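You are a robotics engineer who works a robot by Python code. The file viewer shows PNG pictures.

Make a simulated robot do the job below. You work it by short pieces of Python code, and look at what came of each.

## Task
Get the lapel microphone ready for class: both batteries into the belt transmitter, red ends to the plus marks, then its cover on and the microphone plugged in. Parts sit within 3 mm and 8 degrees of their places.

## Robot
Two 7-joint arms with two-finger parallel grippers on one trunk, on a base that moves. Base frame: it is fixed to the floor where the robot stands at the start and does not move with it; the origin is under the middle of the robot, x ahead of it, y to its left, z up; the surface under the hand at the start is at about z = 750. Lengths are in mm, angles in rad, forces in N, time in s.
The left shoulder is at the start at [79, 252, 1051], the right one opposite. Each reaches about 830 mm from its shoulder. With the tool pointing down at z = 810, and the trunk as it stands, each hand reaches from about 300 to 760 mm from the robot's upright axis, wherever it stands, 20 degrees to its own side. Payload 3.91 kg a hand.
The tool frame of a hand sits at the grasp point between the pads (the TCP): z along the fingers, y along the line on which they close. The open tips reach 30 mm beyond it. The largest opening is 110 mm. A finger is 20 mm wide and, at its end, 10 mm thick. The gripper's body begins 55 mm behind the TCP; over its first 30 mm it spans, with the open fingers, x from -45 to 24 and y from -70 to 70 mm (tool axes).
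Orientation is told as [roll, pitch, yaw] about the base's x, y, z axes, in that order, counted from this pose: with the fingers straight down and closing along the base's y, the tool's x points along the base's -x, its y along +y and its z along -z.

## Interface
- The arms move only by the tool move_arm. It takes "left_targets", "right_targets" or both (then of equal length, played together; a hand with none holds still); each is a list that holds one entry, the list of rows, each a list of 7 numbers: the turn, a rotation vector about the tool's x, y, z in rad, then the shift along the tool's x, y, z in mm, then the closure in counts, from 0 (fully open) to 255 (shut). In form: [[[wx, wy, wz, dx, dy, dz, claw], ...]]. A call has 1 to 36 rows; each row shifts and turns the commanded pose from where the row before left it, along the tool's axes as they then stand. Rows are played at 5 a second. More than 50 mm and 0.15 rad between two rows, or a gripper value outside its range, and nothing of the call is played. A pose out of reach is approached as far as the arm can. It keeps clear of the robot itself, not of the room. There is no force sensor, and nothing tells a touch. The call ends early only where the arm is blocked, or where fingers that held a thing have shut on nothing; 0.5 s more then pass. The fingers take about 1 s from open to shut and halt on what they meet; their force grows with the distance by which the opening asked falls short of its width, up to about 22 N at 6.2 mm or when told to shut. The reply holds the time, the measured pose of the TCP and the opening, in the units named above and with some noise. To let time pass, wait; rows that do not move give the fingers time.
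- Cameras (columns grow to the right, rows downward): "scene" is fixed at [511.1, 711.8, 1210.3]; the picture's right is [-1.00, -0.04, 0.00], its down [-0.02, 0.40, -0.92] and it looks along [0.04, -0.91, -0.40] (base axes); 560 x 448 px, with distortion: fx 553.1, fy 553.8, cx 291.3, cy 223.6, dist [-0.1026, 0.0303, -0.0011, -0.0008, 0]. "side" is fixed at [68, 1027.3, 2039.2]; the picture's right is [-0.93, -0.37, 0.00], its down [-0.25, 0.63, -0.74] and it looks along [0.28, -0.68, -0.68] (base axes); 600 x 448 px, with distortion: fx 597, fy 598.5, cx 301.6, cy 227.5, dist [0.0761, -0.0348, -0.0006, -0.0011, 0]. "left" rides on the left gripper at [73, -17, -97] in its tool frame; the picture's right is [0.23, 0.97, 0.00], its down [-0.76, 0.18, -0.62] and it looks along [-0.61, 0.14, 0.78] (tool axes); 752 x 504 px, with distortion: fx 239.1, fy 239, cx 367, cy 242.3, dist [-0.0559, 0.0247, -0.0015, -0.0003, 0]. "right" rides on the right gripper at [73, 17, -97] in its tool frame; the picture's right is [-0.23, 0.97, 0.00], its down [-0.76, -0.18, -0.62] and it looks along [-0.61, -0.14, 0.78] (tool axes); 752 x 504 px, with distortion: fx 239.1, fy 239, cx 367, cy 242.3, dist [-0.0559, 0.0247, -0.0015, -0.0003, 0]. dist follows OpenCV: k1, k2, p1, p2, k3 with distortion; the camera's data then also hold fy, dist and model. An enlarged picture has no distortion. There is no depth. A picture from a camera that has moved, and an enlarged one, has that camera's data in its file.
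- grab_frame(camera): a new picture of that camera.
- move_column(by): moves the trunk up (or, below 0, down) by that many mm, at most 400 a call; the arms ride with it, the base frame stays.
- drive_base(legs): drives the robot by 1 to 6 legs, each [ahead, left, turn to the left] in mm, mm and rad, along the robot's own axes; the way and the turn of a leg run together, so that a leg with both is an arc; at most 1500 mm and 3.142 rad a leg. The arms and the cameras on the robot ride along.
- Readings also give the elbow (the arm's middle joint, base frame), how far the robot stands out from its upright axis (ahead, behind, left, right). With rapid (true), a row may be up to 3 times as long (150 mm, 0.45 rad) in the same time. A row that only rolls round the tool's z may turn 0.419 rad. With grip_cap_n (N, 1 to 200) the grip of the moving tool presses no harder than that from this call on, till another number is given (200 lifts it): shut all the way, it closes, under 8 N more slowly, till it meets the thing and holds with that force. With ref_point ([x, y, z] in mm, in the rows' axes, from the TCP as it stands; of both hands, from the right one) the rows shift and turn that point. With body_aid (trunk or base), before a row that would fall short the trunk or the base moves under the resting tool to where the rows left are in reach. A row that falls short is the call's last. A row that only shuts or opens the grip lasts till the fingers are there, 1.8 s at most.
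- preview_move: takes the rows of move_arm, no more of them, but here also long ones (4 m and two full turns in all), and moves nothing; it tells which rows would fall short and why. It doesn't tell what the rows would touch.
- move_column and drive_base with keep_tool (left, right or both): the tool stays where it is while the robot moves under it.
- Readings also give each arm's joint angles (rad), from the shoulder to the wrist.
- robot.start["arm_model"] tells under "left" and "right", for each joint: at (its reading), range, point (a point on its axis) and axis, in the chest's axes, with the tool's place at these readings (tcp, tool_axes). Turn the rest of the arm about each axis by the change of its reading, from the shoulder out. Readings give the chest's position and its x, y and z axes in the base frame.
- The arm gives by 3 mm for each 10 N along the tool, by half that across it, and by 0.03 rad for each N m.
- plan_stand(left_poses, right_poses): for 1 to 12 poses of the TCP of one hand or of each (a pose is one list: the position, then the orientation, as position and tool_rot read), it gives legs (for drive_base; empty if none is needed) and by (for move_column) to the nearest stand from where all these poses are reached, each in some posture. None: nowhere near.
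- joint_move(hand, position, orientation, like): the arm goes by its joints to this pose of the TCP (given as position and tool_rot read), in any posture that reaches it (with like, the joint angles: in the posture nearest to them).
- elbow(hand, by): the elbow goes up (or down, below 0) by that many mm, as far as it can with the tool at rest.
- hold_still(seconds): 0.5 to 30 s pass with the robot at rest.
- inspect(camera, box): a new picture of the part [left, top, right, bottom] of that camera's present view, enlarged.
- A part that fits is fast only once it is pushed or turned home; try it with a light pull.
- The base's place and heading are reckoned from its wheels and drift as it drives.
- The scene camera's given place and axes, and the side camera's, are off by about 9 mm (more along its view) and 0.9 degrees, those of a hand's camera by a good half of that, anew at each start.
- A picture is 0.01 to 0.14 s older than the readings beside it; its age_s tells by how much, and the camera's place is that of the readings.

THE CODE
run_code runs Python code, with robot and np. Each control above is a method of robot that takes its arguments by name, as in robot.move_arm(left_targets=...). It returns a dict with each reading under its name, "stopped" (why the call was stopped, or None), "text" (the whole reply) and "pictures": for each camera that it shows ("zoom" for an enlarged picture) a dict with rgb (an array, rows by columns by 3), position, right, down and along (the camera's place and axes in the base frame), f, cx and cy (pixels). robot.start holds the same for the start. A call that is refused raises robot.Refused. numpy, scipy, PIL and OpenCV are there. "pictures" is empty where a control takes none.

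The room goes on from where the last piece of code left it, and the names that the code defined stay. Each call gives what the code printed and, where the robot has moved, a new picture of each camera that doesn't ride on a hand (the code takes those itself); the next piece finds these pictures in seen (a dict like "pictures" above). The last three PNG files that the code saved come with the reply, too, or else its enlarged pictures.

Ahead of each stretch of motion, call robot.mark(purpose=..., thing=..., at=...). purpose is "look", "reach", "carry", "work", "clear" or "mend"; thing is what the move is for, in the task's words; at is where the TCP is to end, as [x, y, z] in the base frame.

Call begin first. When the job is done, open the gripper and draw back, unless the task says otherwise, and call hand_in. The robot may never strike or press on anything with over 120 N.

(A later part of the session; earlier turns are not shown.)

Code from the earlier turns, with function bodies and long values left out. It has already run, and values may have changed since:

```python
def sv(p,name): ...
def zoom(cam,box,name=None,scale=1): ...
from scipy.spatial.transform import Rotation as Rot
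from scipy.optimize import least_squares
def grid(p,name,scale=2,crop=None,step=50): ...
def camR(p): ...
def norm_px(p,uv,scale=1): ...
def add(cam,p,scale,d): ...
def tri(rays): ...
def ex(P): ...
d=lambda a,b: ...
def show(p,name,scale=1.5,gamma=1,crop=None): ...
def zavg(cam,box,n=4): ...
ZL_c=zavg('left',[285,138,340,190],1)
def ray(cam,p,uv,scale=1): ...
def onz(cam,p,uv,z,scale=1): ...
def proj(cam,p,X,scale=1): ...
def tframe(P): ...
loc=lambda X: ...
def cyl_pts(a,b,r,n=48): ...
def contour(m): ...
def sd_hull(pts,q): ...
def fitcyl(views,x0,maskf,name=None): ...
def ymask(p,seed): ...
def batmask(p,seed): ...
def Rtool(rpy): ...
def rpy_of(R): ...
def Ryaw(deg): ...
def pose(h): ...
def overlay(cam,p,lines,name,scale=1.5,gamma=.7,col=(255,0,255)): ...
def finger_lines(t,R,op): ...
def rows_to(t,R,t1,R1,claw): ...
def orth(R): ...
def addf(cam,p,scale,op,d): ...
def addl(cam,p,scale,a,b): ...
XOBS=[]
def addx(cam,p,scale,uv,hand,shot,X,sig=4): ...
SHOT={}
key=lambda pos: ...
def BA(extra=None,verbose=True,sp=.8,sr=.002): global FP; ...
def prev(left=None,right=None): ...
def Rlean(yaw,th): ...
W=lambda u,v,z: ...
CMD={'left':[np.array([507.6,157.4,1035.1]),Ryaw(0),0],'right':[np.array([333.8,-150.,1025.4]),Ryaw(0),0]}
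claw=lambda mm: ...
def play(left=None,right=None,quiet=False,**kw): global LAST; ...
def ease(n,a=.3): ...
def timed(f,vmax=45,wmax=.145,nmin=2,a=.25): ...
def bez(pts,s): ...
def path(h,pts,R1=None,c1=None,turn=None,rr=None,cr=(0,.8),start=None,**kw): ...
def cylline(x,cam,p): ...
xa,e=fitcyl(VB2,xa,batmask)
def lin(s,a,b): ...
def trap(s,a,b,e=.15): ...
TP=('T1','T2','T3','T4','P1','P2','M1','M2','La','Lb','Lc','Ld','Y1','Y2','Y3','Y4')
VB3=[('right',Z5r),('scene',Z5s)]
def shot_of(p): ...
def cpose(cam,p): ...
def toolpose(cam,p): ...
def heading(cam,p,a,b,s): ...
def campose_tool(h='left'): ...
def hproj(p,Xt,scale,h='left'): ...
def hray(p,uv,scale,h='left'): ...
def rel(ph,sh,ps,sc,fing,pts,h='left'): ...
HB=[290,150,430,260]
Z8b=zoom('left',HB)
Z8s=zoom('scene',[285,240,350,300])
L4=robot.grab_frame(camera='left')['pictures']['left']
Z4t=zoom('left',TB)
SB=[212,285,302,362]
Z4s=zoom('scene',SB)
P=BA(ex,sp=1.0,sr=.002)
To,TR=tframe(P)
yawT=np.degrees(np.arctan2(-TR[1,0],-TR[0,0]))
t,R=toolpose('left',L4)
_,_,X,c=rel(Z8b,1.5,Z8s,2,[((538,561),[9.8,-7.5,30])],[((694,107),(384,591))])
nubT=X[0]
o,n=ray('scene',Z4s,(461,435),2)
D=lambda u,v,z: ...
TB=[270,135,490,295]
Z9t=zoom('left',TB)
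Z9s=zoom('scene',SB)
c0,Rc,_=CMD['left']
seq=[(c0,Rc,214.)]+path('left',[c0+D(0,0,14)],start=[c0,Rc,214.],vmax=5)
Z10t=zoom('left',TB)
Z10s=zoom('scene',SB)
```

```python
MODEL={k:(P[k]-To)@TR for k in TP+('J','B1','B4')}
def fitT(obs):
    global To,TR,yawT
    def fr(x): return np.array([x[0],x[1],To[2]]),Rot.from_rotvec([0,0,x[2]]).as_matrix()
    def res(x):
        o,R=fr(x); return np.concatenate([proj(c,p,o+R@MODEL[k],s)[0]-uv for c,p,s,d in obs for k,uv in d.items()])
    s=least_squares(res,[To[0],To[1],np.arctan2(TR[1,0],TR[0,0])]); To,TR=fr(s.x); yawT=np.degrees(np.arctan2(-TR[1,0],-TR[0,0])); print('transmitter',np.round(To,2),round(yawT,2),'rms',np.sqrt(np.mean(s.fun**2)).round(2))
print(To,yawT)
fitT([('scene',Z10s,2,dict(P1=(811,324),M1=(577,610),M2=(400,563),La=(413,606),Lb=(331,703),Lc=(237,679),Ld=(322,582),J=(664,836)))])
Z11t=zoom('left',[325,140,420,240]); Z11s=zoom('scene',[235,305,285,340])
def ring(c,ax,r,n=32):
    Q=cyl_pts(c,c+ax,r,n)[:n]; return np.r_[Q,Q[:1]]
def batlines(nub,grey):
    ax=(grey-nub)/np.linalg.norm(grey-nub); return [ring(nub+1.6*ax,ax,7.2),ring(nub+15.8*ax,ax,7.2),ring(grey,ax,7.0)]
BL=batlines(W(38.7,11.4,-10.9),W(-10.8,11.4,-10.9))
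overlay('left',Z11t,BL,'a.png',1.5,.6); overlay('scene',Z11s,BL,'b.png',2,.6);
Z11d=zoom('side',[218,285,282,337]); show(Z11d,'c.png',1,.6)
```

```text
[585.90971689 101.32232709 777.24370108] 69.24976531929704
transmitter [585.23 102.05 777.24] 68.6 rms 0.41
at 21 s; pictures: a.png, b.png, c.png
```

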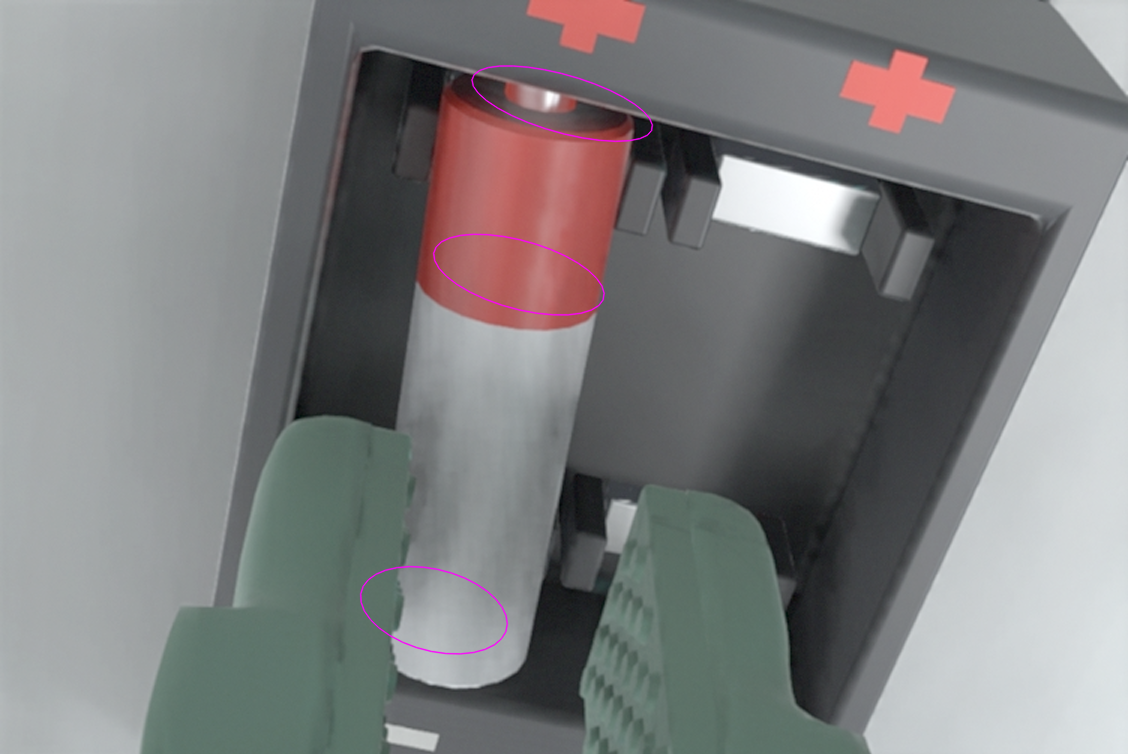

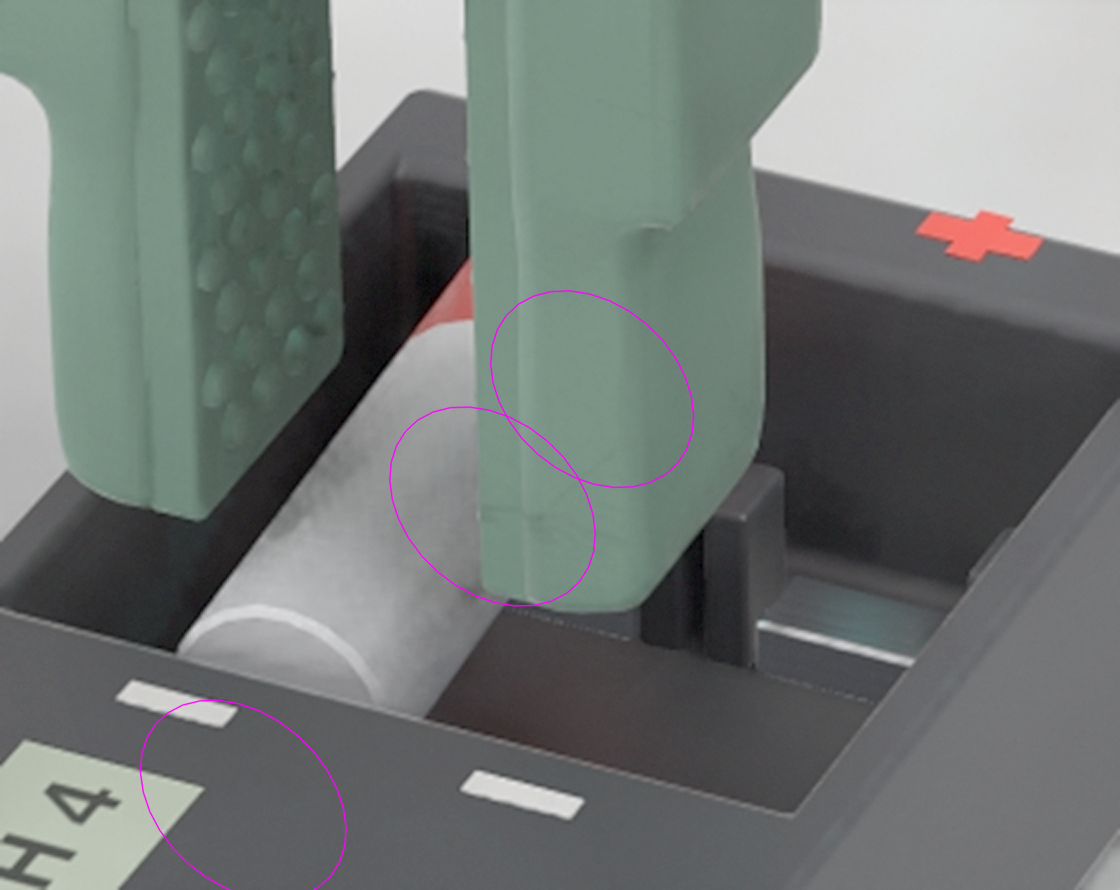

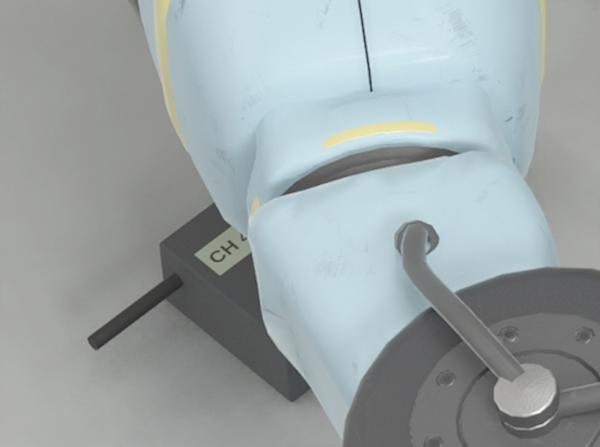

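```python
def fitshot(cam,obs):
    p0=obs[0][0]; k=key(p0['position'])
    for kk in list(SHOT):
        if np.linalg.norm(np.array(kk)-k)<.45: del SHOT[kk]
    def res(x):
        SHOT[k]=x
        return np.r_[np.concatenate([proj(cam,p,To+TR@MODEL[n],s)[0]-uv for p,s,d in obs for n,uv in d.items()])/1.5,x[:3]/1.,x[3:]/.002]
    s=least_squares(res,np.zeros(6),x_scale=[1,1,1,.002,.002,.002]); SHOT[k]=s.x; t,R=toolpose(cam,p0)
    print('tcp',loc(t),'rpy',np.degrees(rpy_of(R)).round(2),'cmd',loc(CMD[cam][0]),'cost',round(s.cost,1)); return t,R
t,R=fitshot('left',[(Z10t,1.5,dict(P2=(541,33),P1=(734,85),La=(451,525),Lb=(425,618)))])
def fitbat(items,x0,RB=7.2,LB=49.6,SBd=15.8):
    # x: centre u,v,z, yaw, pitch ; items: cam,p,scale,kind,pts
    def geo(x):
        ax=TR@np.array([np.cos(x[3])*np.cos(x[4]),np.sin(x[3])*np.cos(x[4]),np.sin(x[4])]); return W(*x[:3]),ax
    def res(x):
        c,ax=geo(x); r=[]
        for cam,p,s,kind,pts in items:
            for q in pts:
                if kind=='side':
                    o,n=ray(cam,p,q,s); m=np.cross(n,ax); r.append(abs((c-o)@m)/np.linalg.norm(m)-RB)
                else:
                    a,rr={'red':(LB/2-2.0,RB),'band':(LB/2-SBd,RB),'grey':(-LB/2+.3,RB-.2)}[kind]
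                    o,n=ray(cam,p,q,s); Q=ring(c+a*ax,ax,rr,360)-o; E=Q-np.outer(Q@n,n); dd=np.linalg.norm(E,axis=1); i=dd.argmin()
                    cc=c+a*ax-o; cc=cc-(cc@n)*n
                    r.append(dd[i]*np.sign(E[i]@(E[i]-cc)))
        return np.r_[r,(x-x0)*np.array([.02,.02,.02,.5,.5])]
    s=least_squares(res,x0,diff_step=None,x_scale=[1,1,1,.04,.04]); c,ax=geo(s.x)
    print('nub',loc(c+ax*LB/2),'grey',loc(c-ax*LB/2),'yaw,pitch',np.degrees(s.x[3:]).round(1),'rms',np.sqrt(np.mean(s.fun**2)).round(2)); return c,ax
# band position from the in-hand picture
o,n=hray(Z8b,(650,348),1.5); k=(23.0-7.2-o[2])/n[2]; print('band from nub',34.19-(o+k*n)[0],(o+k*n))
o,n=hray(Z8b,(695,170),1.5); k=(23.0-7.2-o[2])/n[2]; print('shoulder from nub',34.19-(o+k*n)[0])
items=[('left',Z11t,1.5,'band',[(419,288),(470,318),(540,330),(595,317)]),('left',Z11t,1.5,'grey',[(400,668),(460,687),(525,660)]),('left',Z11t,1.5,'red',[(450,100),(520,133),(580,142),(630,130)]),('left',Z11t,1.5,'side',[(443,120),(398,420),(630,140),(550,570)]),
('scene',Z11s,2,'grey',[(180,650),(250,608),(330,635),(375,700)]),('scene',Z11s,2,'band',[(412,337),(465,320)]),('scene',Z11s,2,'side',[(190,630),(468,262),(428,716),(505,608)])]
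cB,aB=fitbat(items,np.array([14,10,-6,0,0.]))
BL=batlines(cB+aB*24.8,cB-aB*24.8); overlay('left',Z11t,BL,'a.png',1.5,.6); overlay('scene',Z11s,BL,'b.png',2,.6);
```

```text
tcp [ 4.6  7.3 35.1] rpy [ 0.02  0.2  69.24] cmd [ 5.5  9.  35.4] cost 2.3
band from nub 16.367189153812987 [17.82281085  0.53485157 15.8       ]
shoulder from nub 1.8483378242092883
nub [39.1 12.5 -5.4] grey [-10.3   8.9  -4. ] yaw,pitch [ 4.2 -1.6] rms 0.26
at 21 s; pictures: a.png, b.png
```

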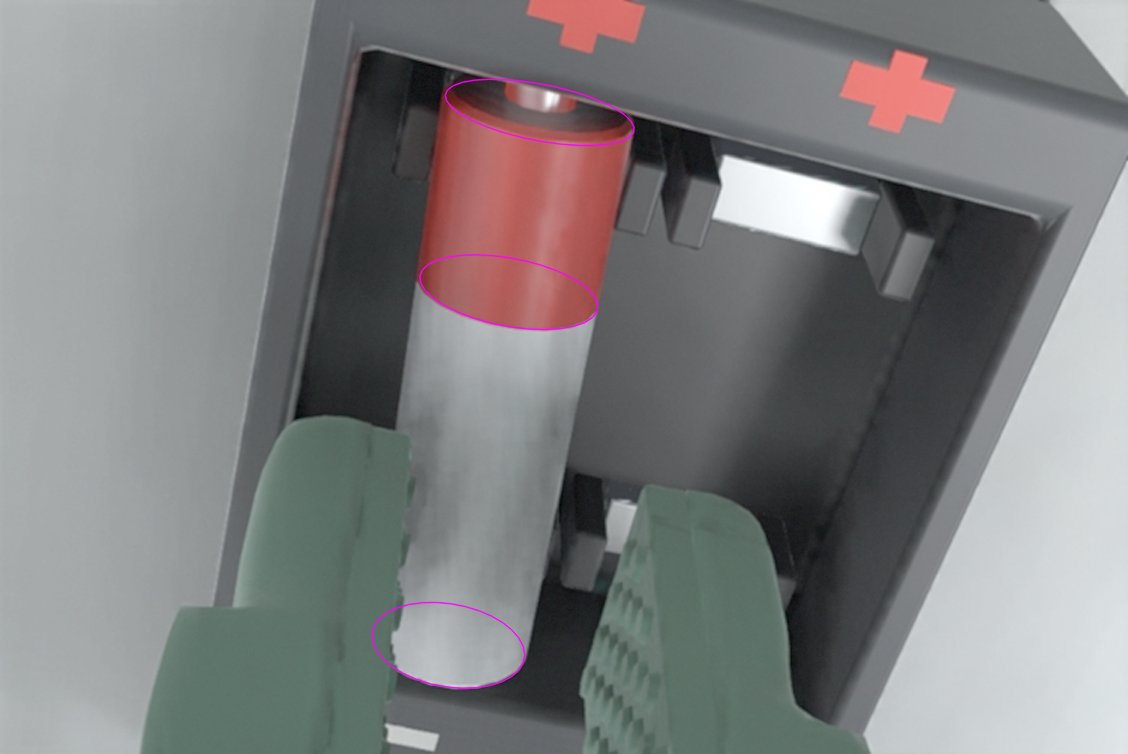

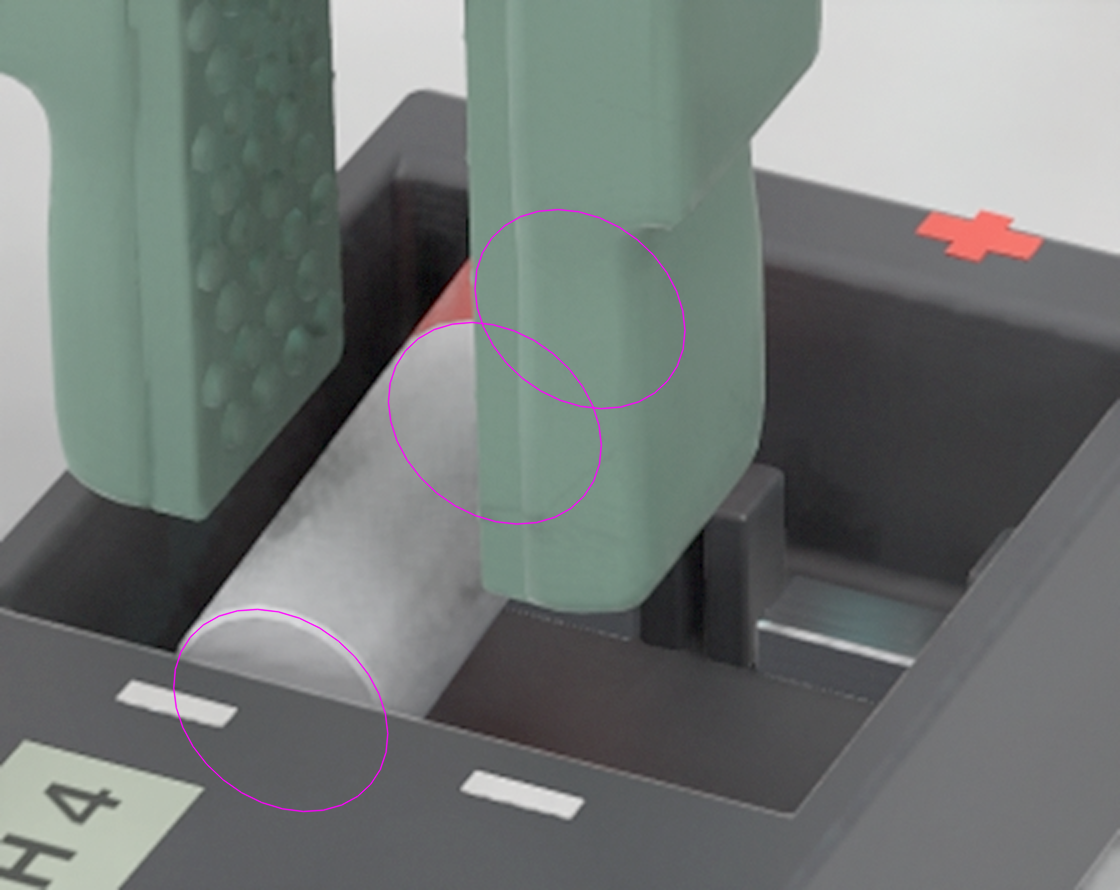

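```python
OFF=D(.8,1.5,.6)
pt=lambda u,v,ztip: W(u,v,ztip+30)+OFF
robot.mark(purpose='work',thing='first battery',at=[float(v) for v in W(14,11.4,26.4)])
seq=path('left',[pt(14.3,10.7,5.5)],Ryaw(yawT+3.8),255,nmin=3,cr=(0,.5))
for v,z,y in ((10.7,3,3.8),(10.8,1.2,3.0),(11.1,-.5,1.5),(11.4,-2.3,0),(11.4,-4.3,0),(11.4,-6.3,0),(11.4,-7.8,0),(11.4,-8.6,0)):
    seq.append((pt(14.2,v,z),Ryaw(yawT+y),255))
r=play(left=seq,quiet=True)
Z12t=zoom('left',TB); Z12s=zoom('scene',SB); print(loc(toolpose('left',Z12t)[0]),loc(pose('left')[0]))
overlay('left',Z12t,[[To+TR@MODEL[k]] for k in ('P1','P2')],'a.png',1.5,.6); overlay('scene',Z12s,[[To+TR@MODEL[k]] for k in ('P1','M1','M2','Lb','Lc')]+batlines(W(38.8,11.4,-10.9),W(-10.8,11.4,-10.9)),'b.png',2,.6);
```

```text
left cmd [591.8  83.4 799.2] err [-0.7  0.7  2.6] rot err [-0.0059 -0.0041  0.0027] open 0.2 stopped None t 23.3
[13.6 13.8 26.1] [14.6 12.  24.6]
at 23 s; pictures: scene, side, a.png, b.png
```

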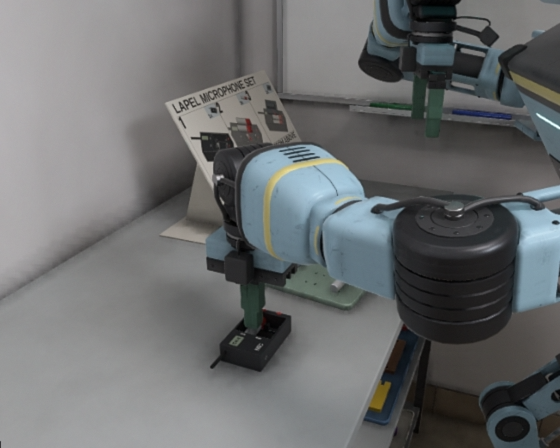

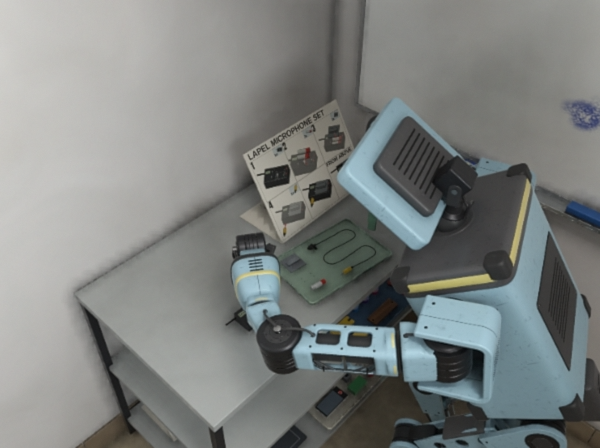

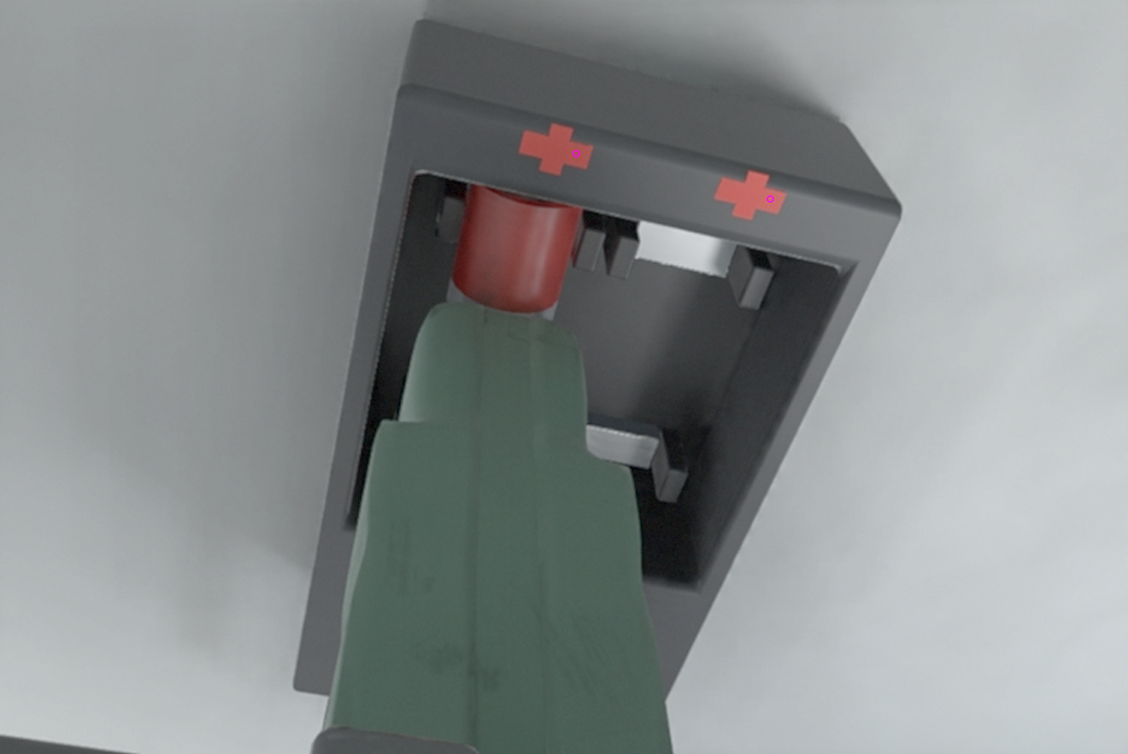

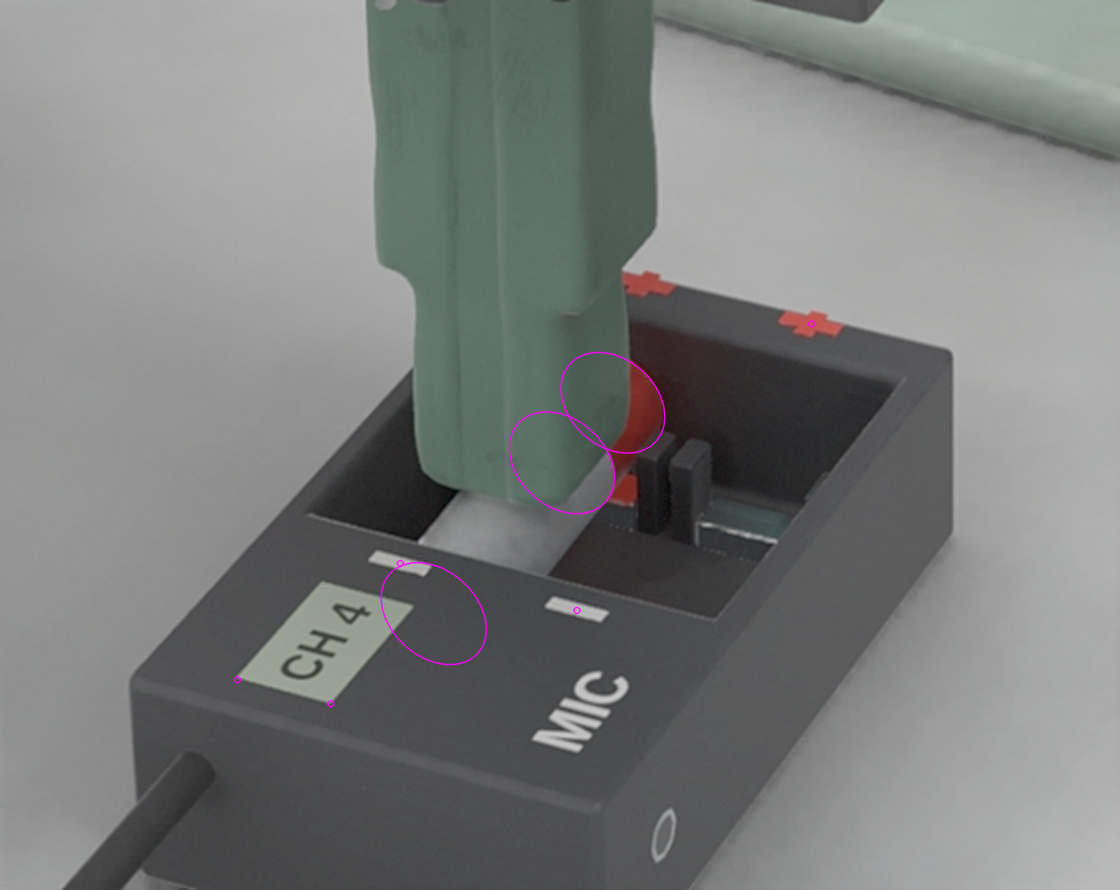

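```python
xa2,e=fitcyl(VB3,xa,batmask); print(xa2,e,np.degrees(xa2[3]))
zb=P['Ag'][2]; Ag=onz('scene',Z8s,(801,717),zb,2); ha=61.25; da=np.array([np.cos(np.radians(ha)),np.sin(np.radians(ha)),0]); print(Ag,P['Ag'],Ag-24.8*da)
g=Ag-24.8*da+[0,0,24.0]; c0=CMD['left'][0]; gc=g+[.7,-1.2,.6]
seq=path('left',[c0+[0,0,40],c0+[0,0,55],gc+[0,0,75],gc+[0,0,40],gc],Ryaw(ha),claw(32),rr=(.2,.8),cr=(.25,.6),vmax=30,a=.35); print(len(seq)); print([(np.round(q[0]).tolist(),q[2]) for q in seq])
```

```text
[463.8027307  -60.08500274 760.64422638   1.06817312  48.35201545   7.41392194] 1.1661214307044467 61.201811589541286
[475.28701244 -38.14934146 760.86767927] [475.92077591 -37.61415772 760.86767927] [463.35849097 -59.892165   760.86767927]
13
[([592.0, 83.0, 803.0], 255.0), ([591.0, 83.0, 812.0], 255.0), ([587.0, 78.0, 827.0], 255.0), ([574.0, 63.0, 838.0], 248.0), ([555.0, 42.0, 844.0], 227.0), ([536.0, 20.0, 846.0], 209.0), ([516.0, -2.0, 844.0], 191.0), ([496.0, -24.0, 839.0], 181.0), ([479.0, -45.0, 829.0], 181.0), ([468.0, -57.0, 814.0], 181.0), ([464.0, -61.0, 798.0], 181.0), ([464.0, -61.0, 789.0], 181.0), ([464.0, -61.0, 785.0], 181.0)]
at 23 s; pictures: none, as the robot has not moved
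```

```python
robot.mark(purpose='reach',thing='second battery',at=[float(v) for v in g])
r=play(left=seq,quiet=True)
Z13b=zoom('left',HB); Z13s=zoom('scene',[305,245,375,305]); Z13t=zoom('scene',[235,305,292,345]); t,R=toolpose('left',Z13b); print(t)
overlay('left',Z13b,finger_lines(t,R,r['left_opening']+1.4)+[[Ag-49.6*da]],'a.png'); overlay('scene',Z13s,finger_lines(t,R,r['left_opening']+1.4),'b.png',2);
overlay('scene',Z13t,batlines(W(38.8,11.4,-10.9),W(-10.8,11.4,-10.9)),'c.png',2,.6);
```

```text
left cmd [464.1 -61.1 785.5] err [ 0.6  0.4 -0.8] rot err [-0.0031  0.0006  0.007 ] open 32.0 stopped None t 26.2
[464.54200396 -60.67371972 785.81845599]
at 26 s; pictures: scene, side, a.png, b.png, c.png
```

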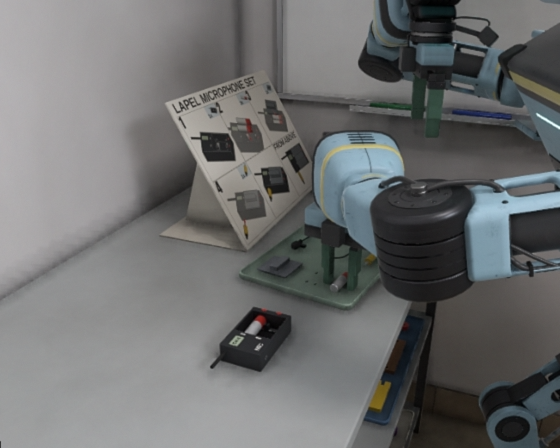

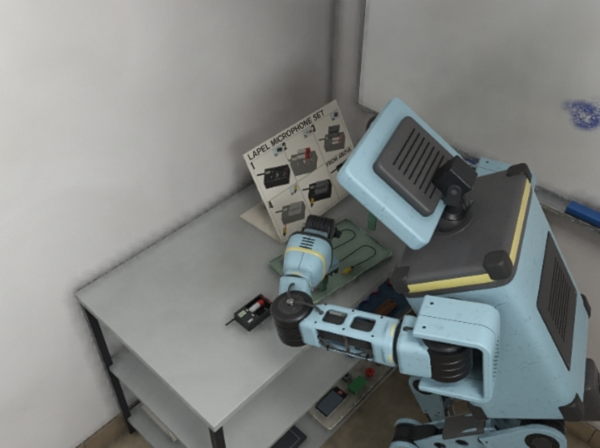

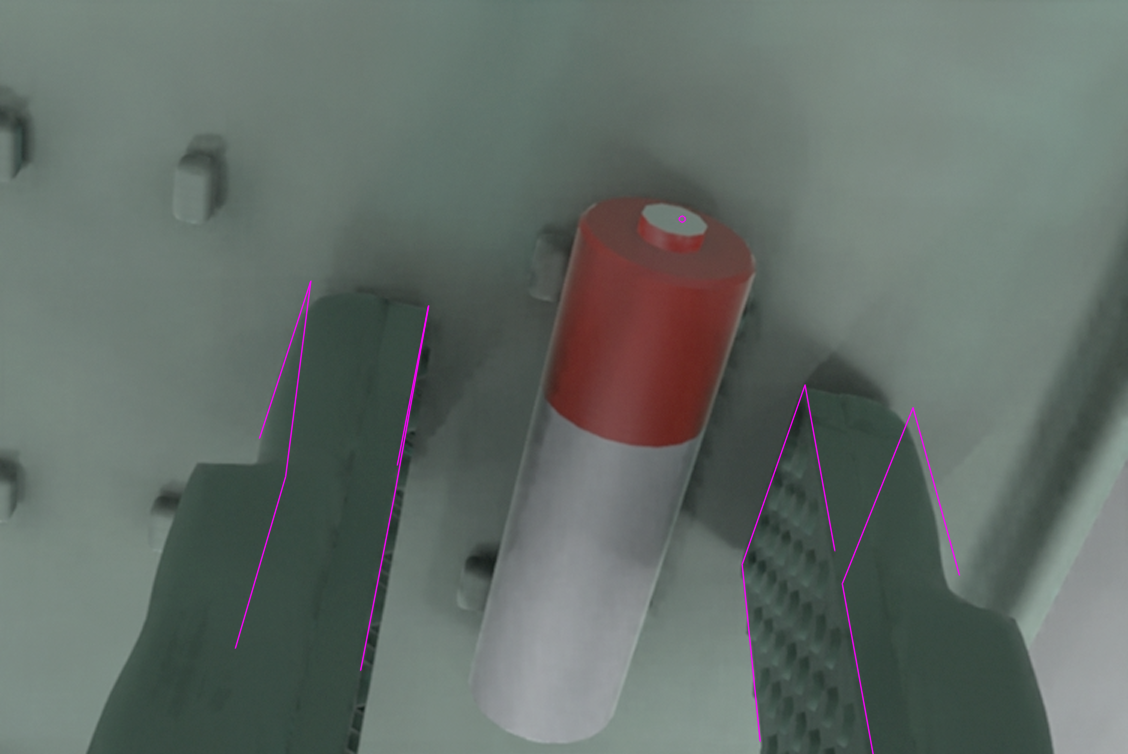

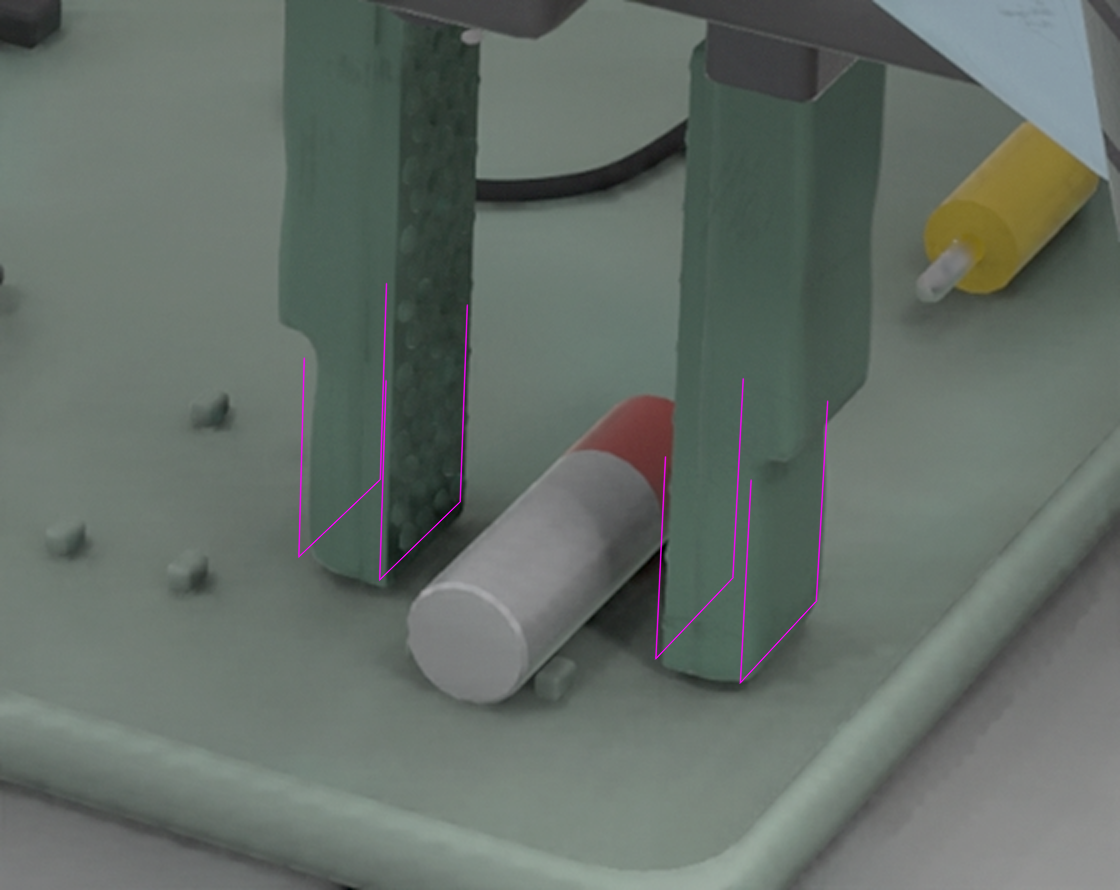

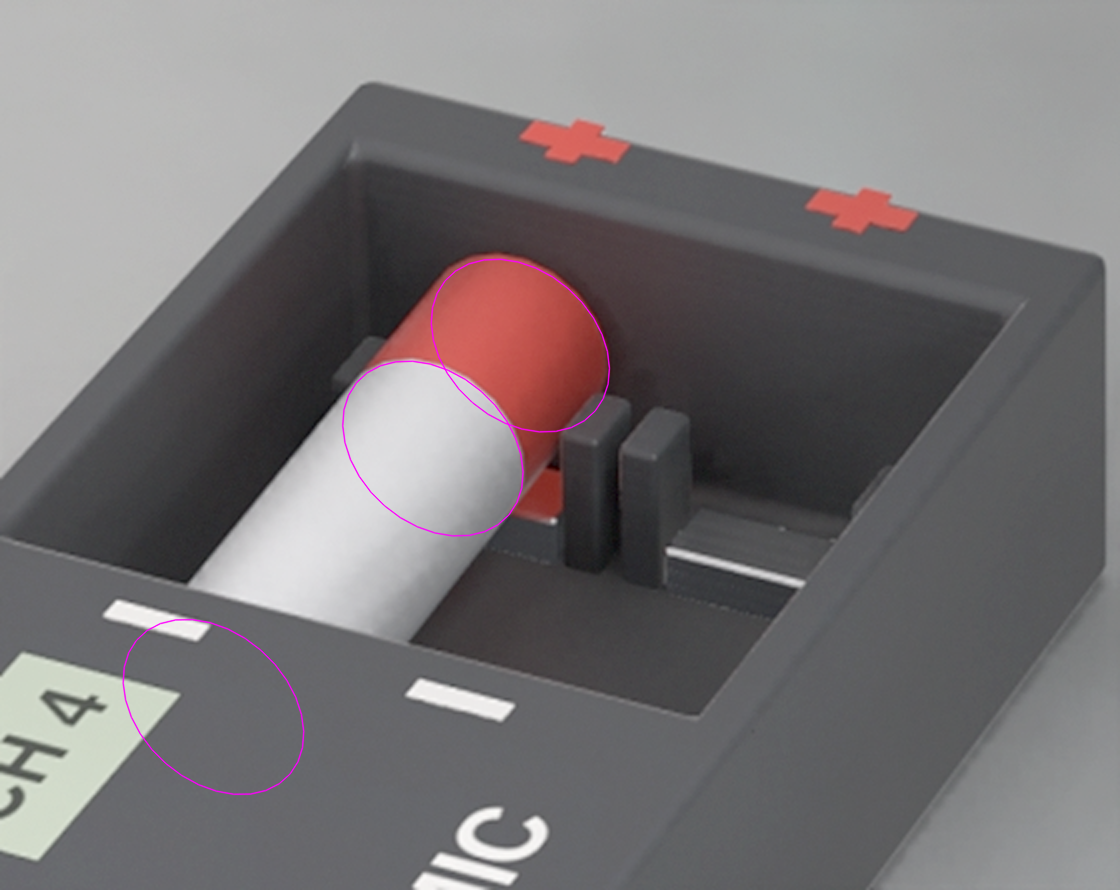

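```python
def batin(ph,nubuv,ps,greyuv,fing):
    t0,R=toolpose('left',ph)
    def res(x):
        t=t0+x[:3]; r=list(x[:3]/1.)
        for uv,X in fing: r+=list((proj('scene',ps,t+R@np.array(X),2)[0]-uv)/2)
        X=x[3:]; return r+list((hproj(ph,X,1.5)[0]-nubuv)/1.5)+list((proj('scene',ps,t+R@(X-[49.6,0,0]),2)[0]-greyuv)/1.5)
    s=least_squares(res,[0,0,0,25,0,24.]); print('tcp',t0+s.x[:3],'nub in tool',s.x[3:],s.cost); return s.x[3:]
X=batin(Z13b,(674,219),Z13s,(467,645),[((388,585),[-9.8,-16.7,30]),((663,666),[-9.8,16.7,30])])
```

```text
tcp [463.94868523 -60.23256576 785.19278512] nub in tool [24.61712334  0.80191485 24.54077238] 3.2677952929444043
at 26 s; pictures: none, as the robot has not moved
```

```python
c0,Rc,cl=CMD['left']; g=c0+Rc@np.array([0,.5,1.0])
r=play(left=[(g,Rc,cl),(g,Rc,255)],quiet=True)
assert 12.5<r['left_opening']<15
h1=W(14.2,-7.3,39.5)+OFF
seq=path('left',[g+[0,0,45],g+[0,0,55],h1+[0,0,30],h1],Ryaw(yawT),rr=(.2,.85),vmax=27,a=.4); print(len(seq),[np.round(q[0]).tolist() for q in seq])
robot.mark(purpose='carry',thing='second battery',at=[float(v) for v in W(14.2,-7.3,27)])
r=play(left=seq,quiet=True)
Z14b=zoom('left',HB); Z14t=zoom('left',TB); Z14s=zoom('scene',SB)
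show(Z14b,'a.png',1.5,.6); show(Z14t,'b.png',1.5,.6); show(Z14s,'c.png',2,.6)
```

```text
left cmd [463.6 -60.9 784.5] err [ 0.8  0.3 -0.5] rot err [-0.0041 -0.0012  0.007 ] open 13.5 stopped None t 26.9
14 [[464.0, -61.0, 787.0], [464.0, -61.0, 794.0], [465.0, -59.0, 806.0], [470.0, -52.0, 819.0], [481.0, -37.0, 829.0], [496.0, -16.0, 834.0], [512.0, 5.0, 836.0], [528.0, 26.0, 837.0], [543.0, 47.0, 835.0], [555.0, 64.0, 833.0], [565.0, 77.0, 829.0], [571.0, 86.0, 825.0], [574.0, 90.0, 820.0], [574.0, 90.0, 817.0]]
left cmd [574.4  90.2 817.3] err [-0.4  0.9  0.9] rot err [ 0.0032 -0.0002  0.0027] open 13.4 stopped None t 30.0
at 30 s; pictures: scene, side, a.png, b.png, c.png
```

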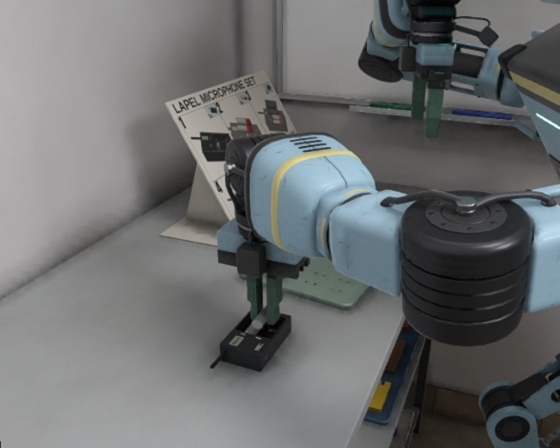

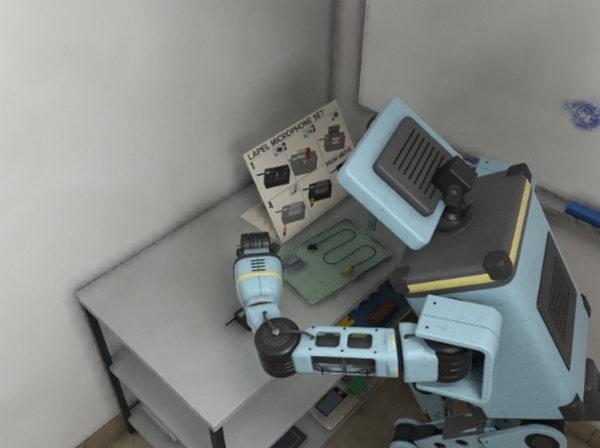

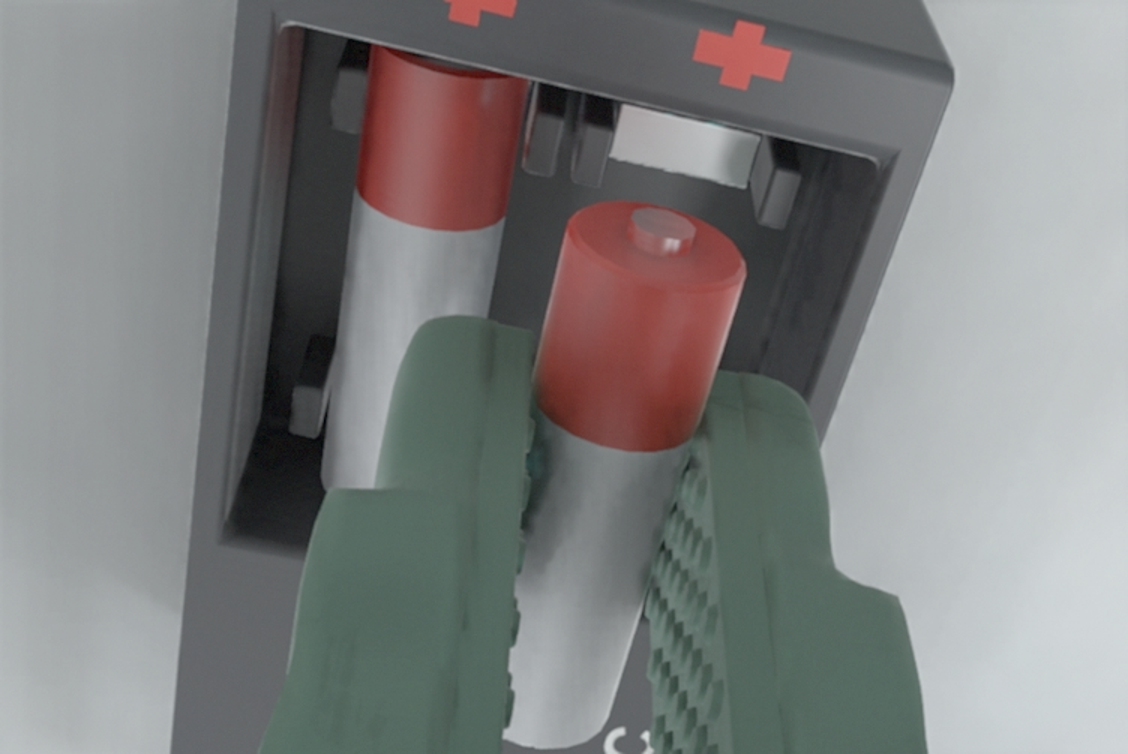

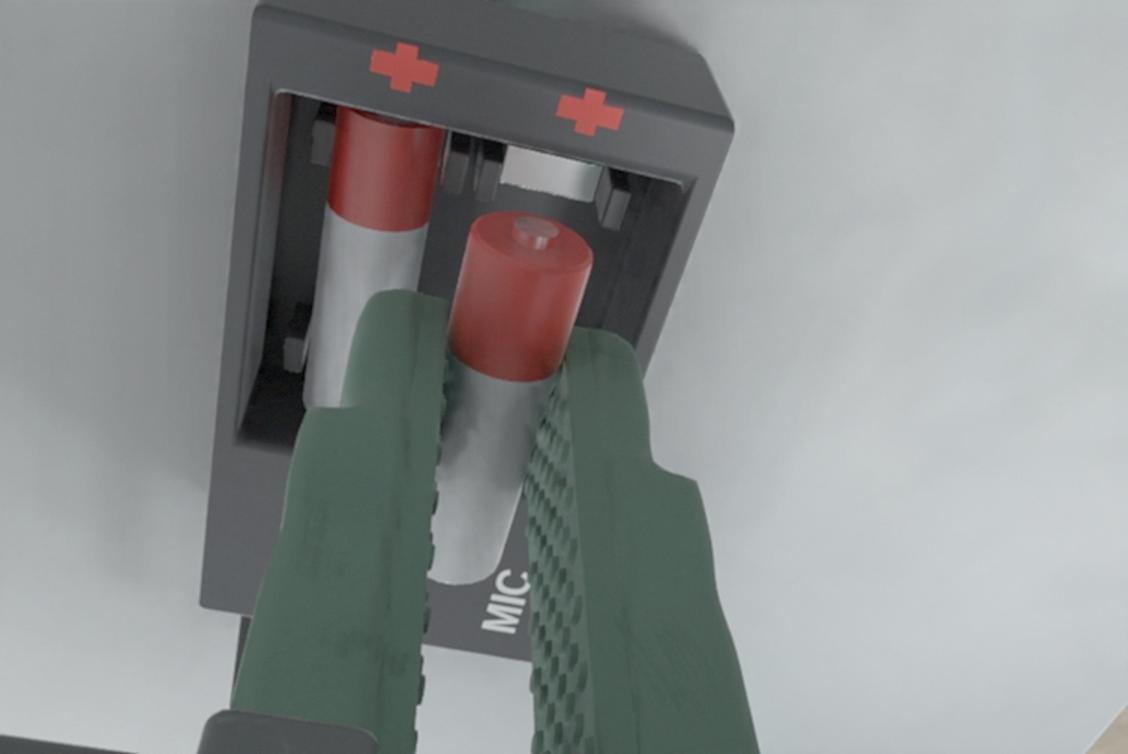

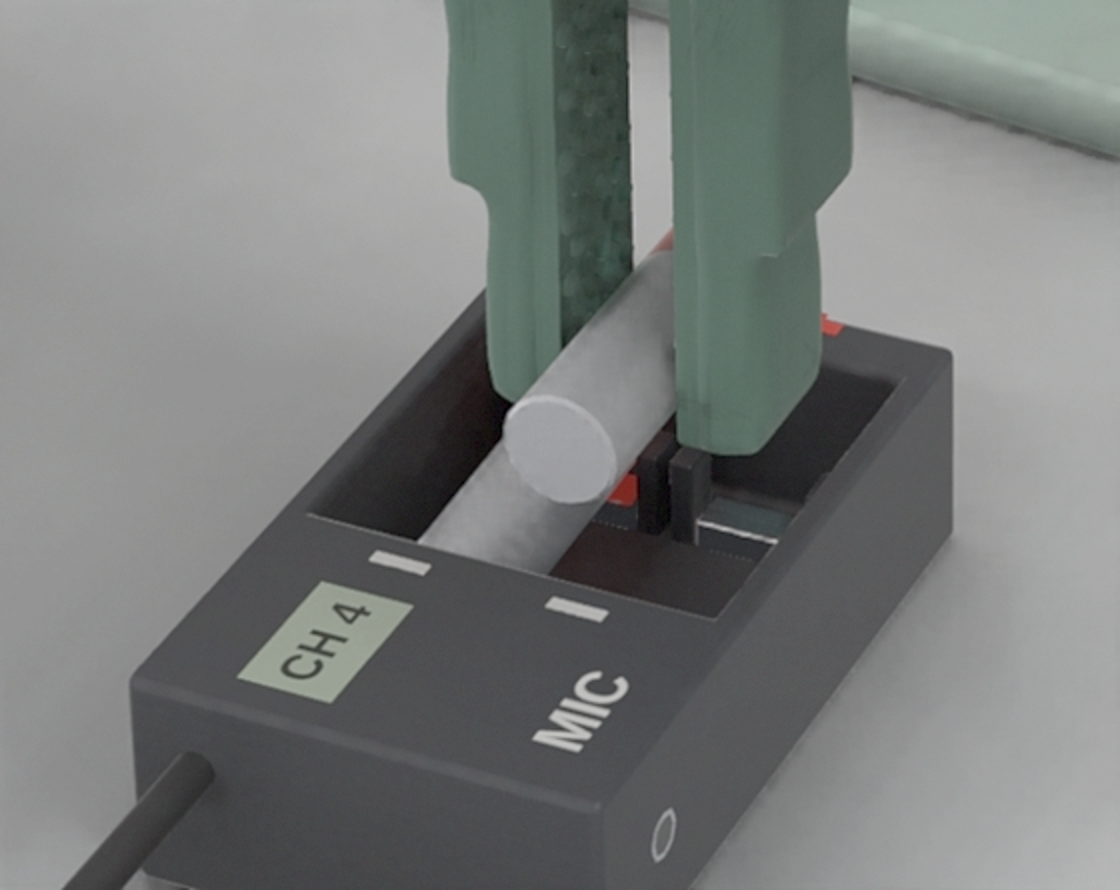

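```python
def fitshot(cam,obs,xobs=()):
    p0=obs[0][0]; k=key(p0['position'])
    for kk in list(SHOT):
        if np.linalg.norm(np.array(kk)-k)<.45: del SHOT[kk]
    def res(x):
        SHOT[k]=x; t,R=toolpose(cam,p0)
        r=[proj(cam,p,To+TR@MODEL[n],s)[0]-uv for p,s,d in obs for n,uv in d.items()]+[proj(c,p,t+R@np.array(X),s)[0]-uv for c,p,s,uv,X in xobs]
        return np.r_[np.concatenate(r)/1.5,x[:3]/1.,x[3:]/.002]
    s=least_squares(res,np.zeros(6),x_scale=[1,1,1,.002,.002,.002]); SHOT[k]=s.x; t,R=toolpose(cam,p0)
    print('tcp',loc(t),'rpy',np.degrees(rpy_of(R)).round(2),'cmd',loc(CMD[cam][0]),'cost',round(s.cost,1)); return t,R
t,R=fitshot('left',[(Z14t,1.5,dict(P2=(404,67),P1=(590,112),T3=(198,606)))],[('scene',Z14s,2,(678,444),[-9.8,7.5,30])])
X=batin(Z14b,(663,224),Z14s,(559,451),[((678,444),[-9.8,7.5,30])])
print('nub',loc(t+R@X),'grey',loc(t+R@(X-[49.6,0,0])))
items=[('left',Z14b,1.5,'band',[(540,410),(590,441),(640,451),(688,441)]),('left',Z14b,1.5,'grey',[(520,745),(555,749),(598,735)]),('left',Z14b,1.5,'red',[(568,232),(620,272),(690,291),(743,275)]),('left',Z14b,1.5,'side',[(562,250),(537,370),(741,295),(612,705)]),
('scene',Z14s,2,'grey',[(504,430),(545,396),(595,420),(616,465),(575,503),(525,482)]),('scene',Z14s,2,'side',[(520,402),(668,232),(625,472),(673,412)])]
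cA,aA=fitbat(items,np.array([14,-7,16,0,0.]),SBd=16.3)
```

```text
tcp [13.5 -6.6 40.8] rpy [ 0.08 -0.07 68.72] cmd [15.  -5.8 40.1] cost 3.6
tcp [574.37812842  91.9389323  818.04594151] nub in tool [24.5128039  -0.00609792 23.46386492] 0.4183962808761058
nub [38.  -6.6 17.3] grey [-11.6  -6.7  17.4]
nub [37.5 -6.7 16.6] grey [-12.1  -6.6  17.7] yaw,pitch [-0.1 -1.3] rms 0.18
at 30 s; pictures: none, as the robot has not moved
```

```python
c0=CMD['left'][0]
seq=path('left',[c0+D(.9,-1.0,-4),c0+D(.9,-1.0,-13.6)],vmax=5); print(len(seq))
r=play(left=seq,quiet=True)
Z15t=zoom('left',TB); Z15s=zoom('scene',SB)
show(Z15t,'a.png',1.5,.6); show(Z15s,'b.png',2,.6)
```

```text
4
left cmd [573.1  89.7 803.7] err [0.4 0.2 0.7] rot err [-0.0061 -0.0019 -0.0003] open 13.4 stopped None t 31.3
at 31 s; pictures: scene, side, a.png, b.png
```

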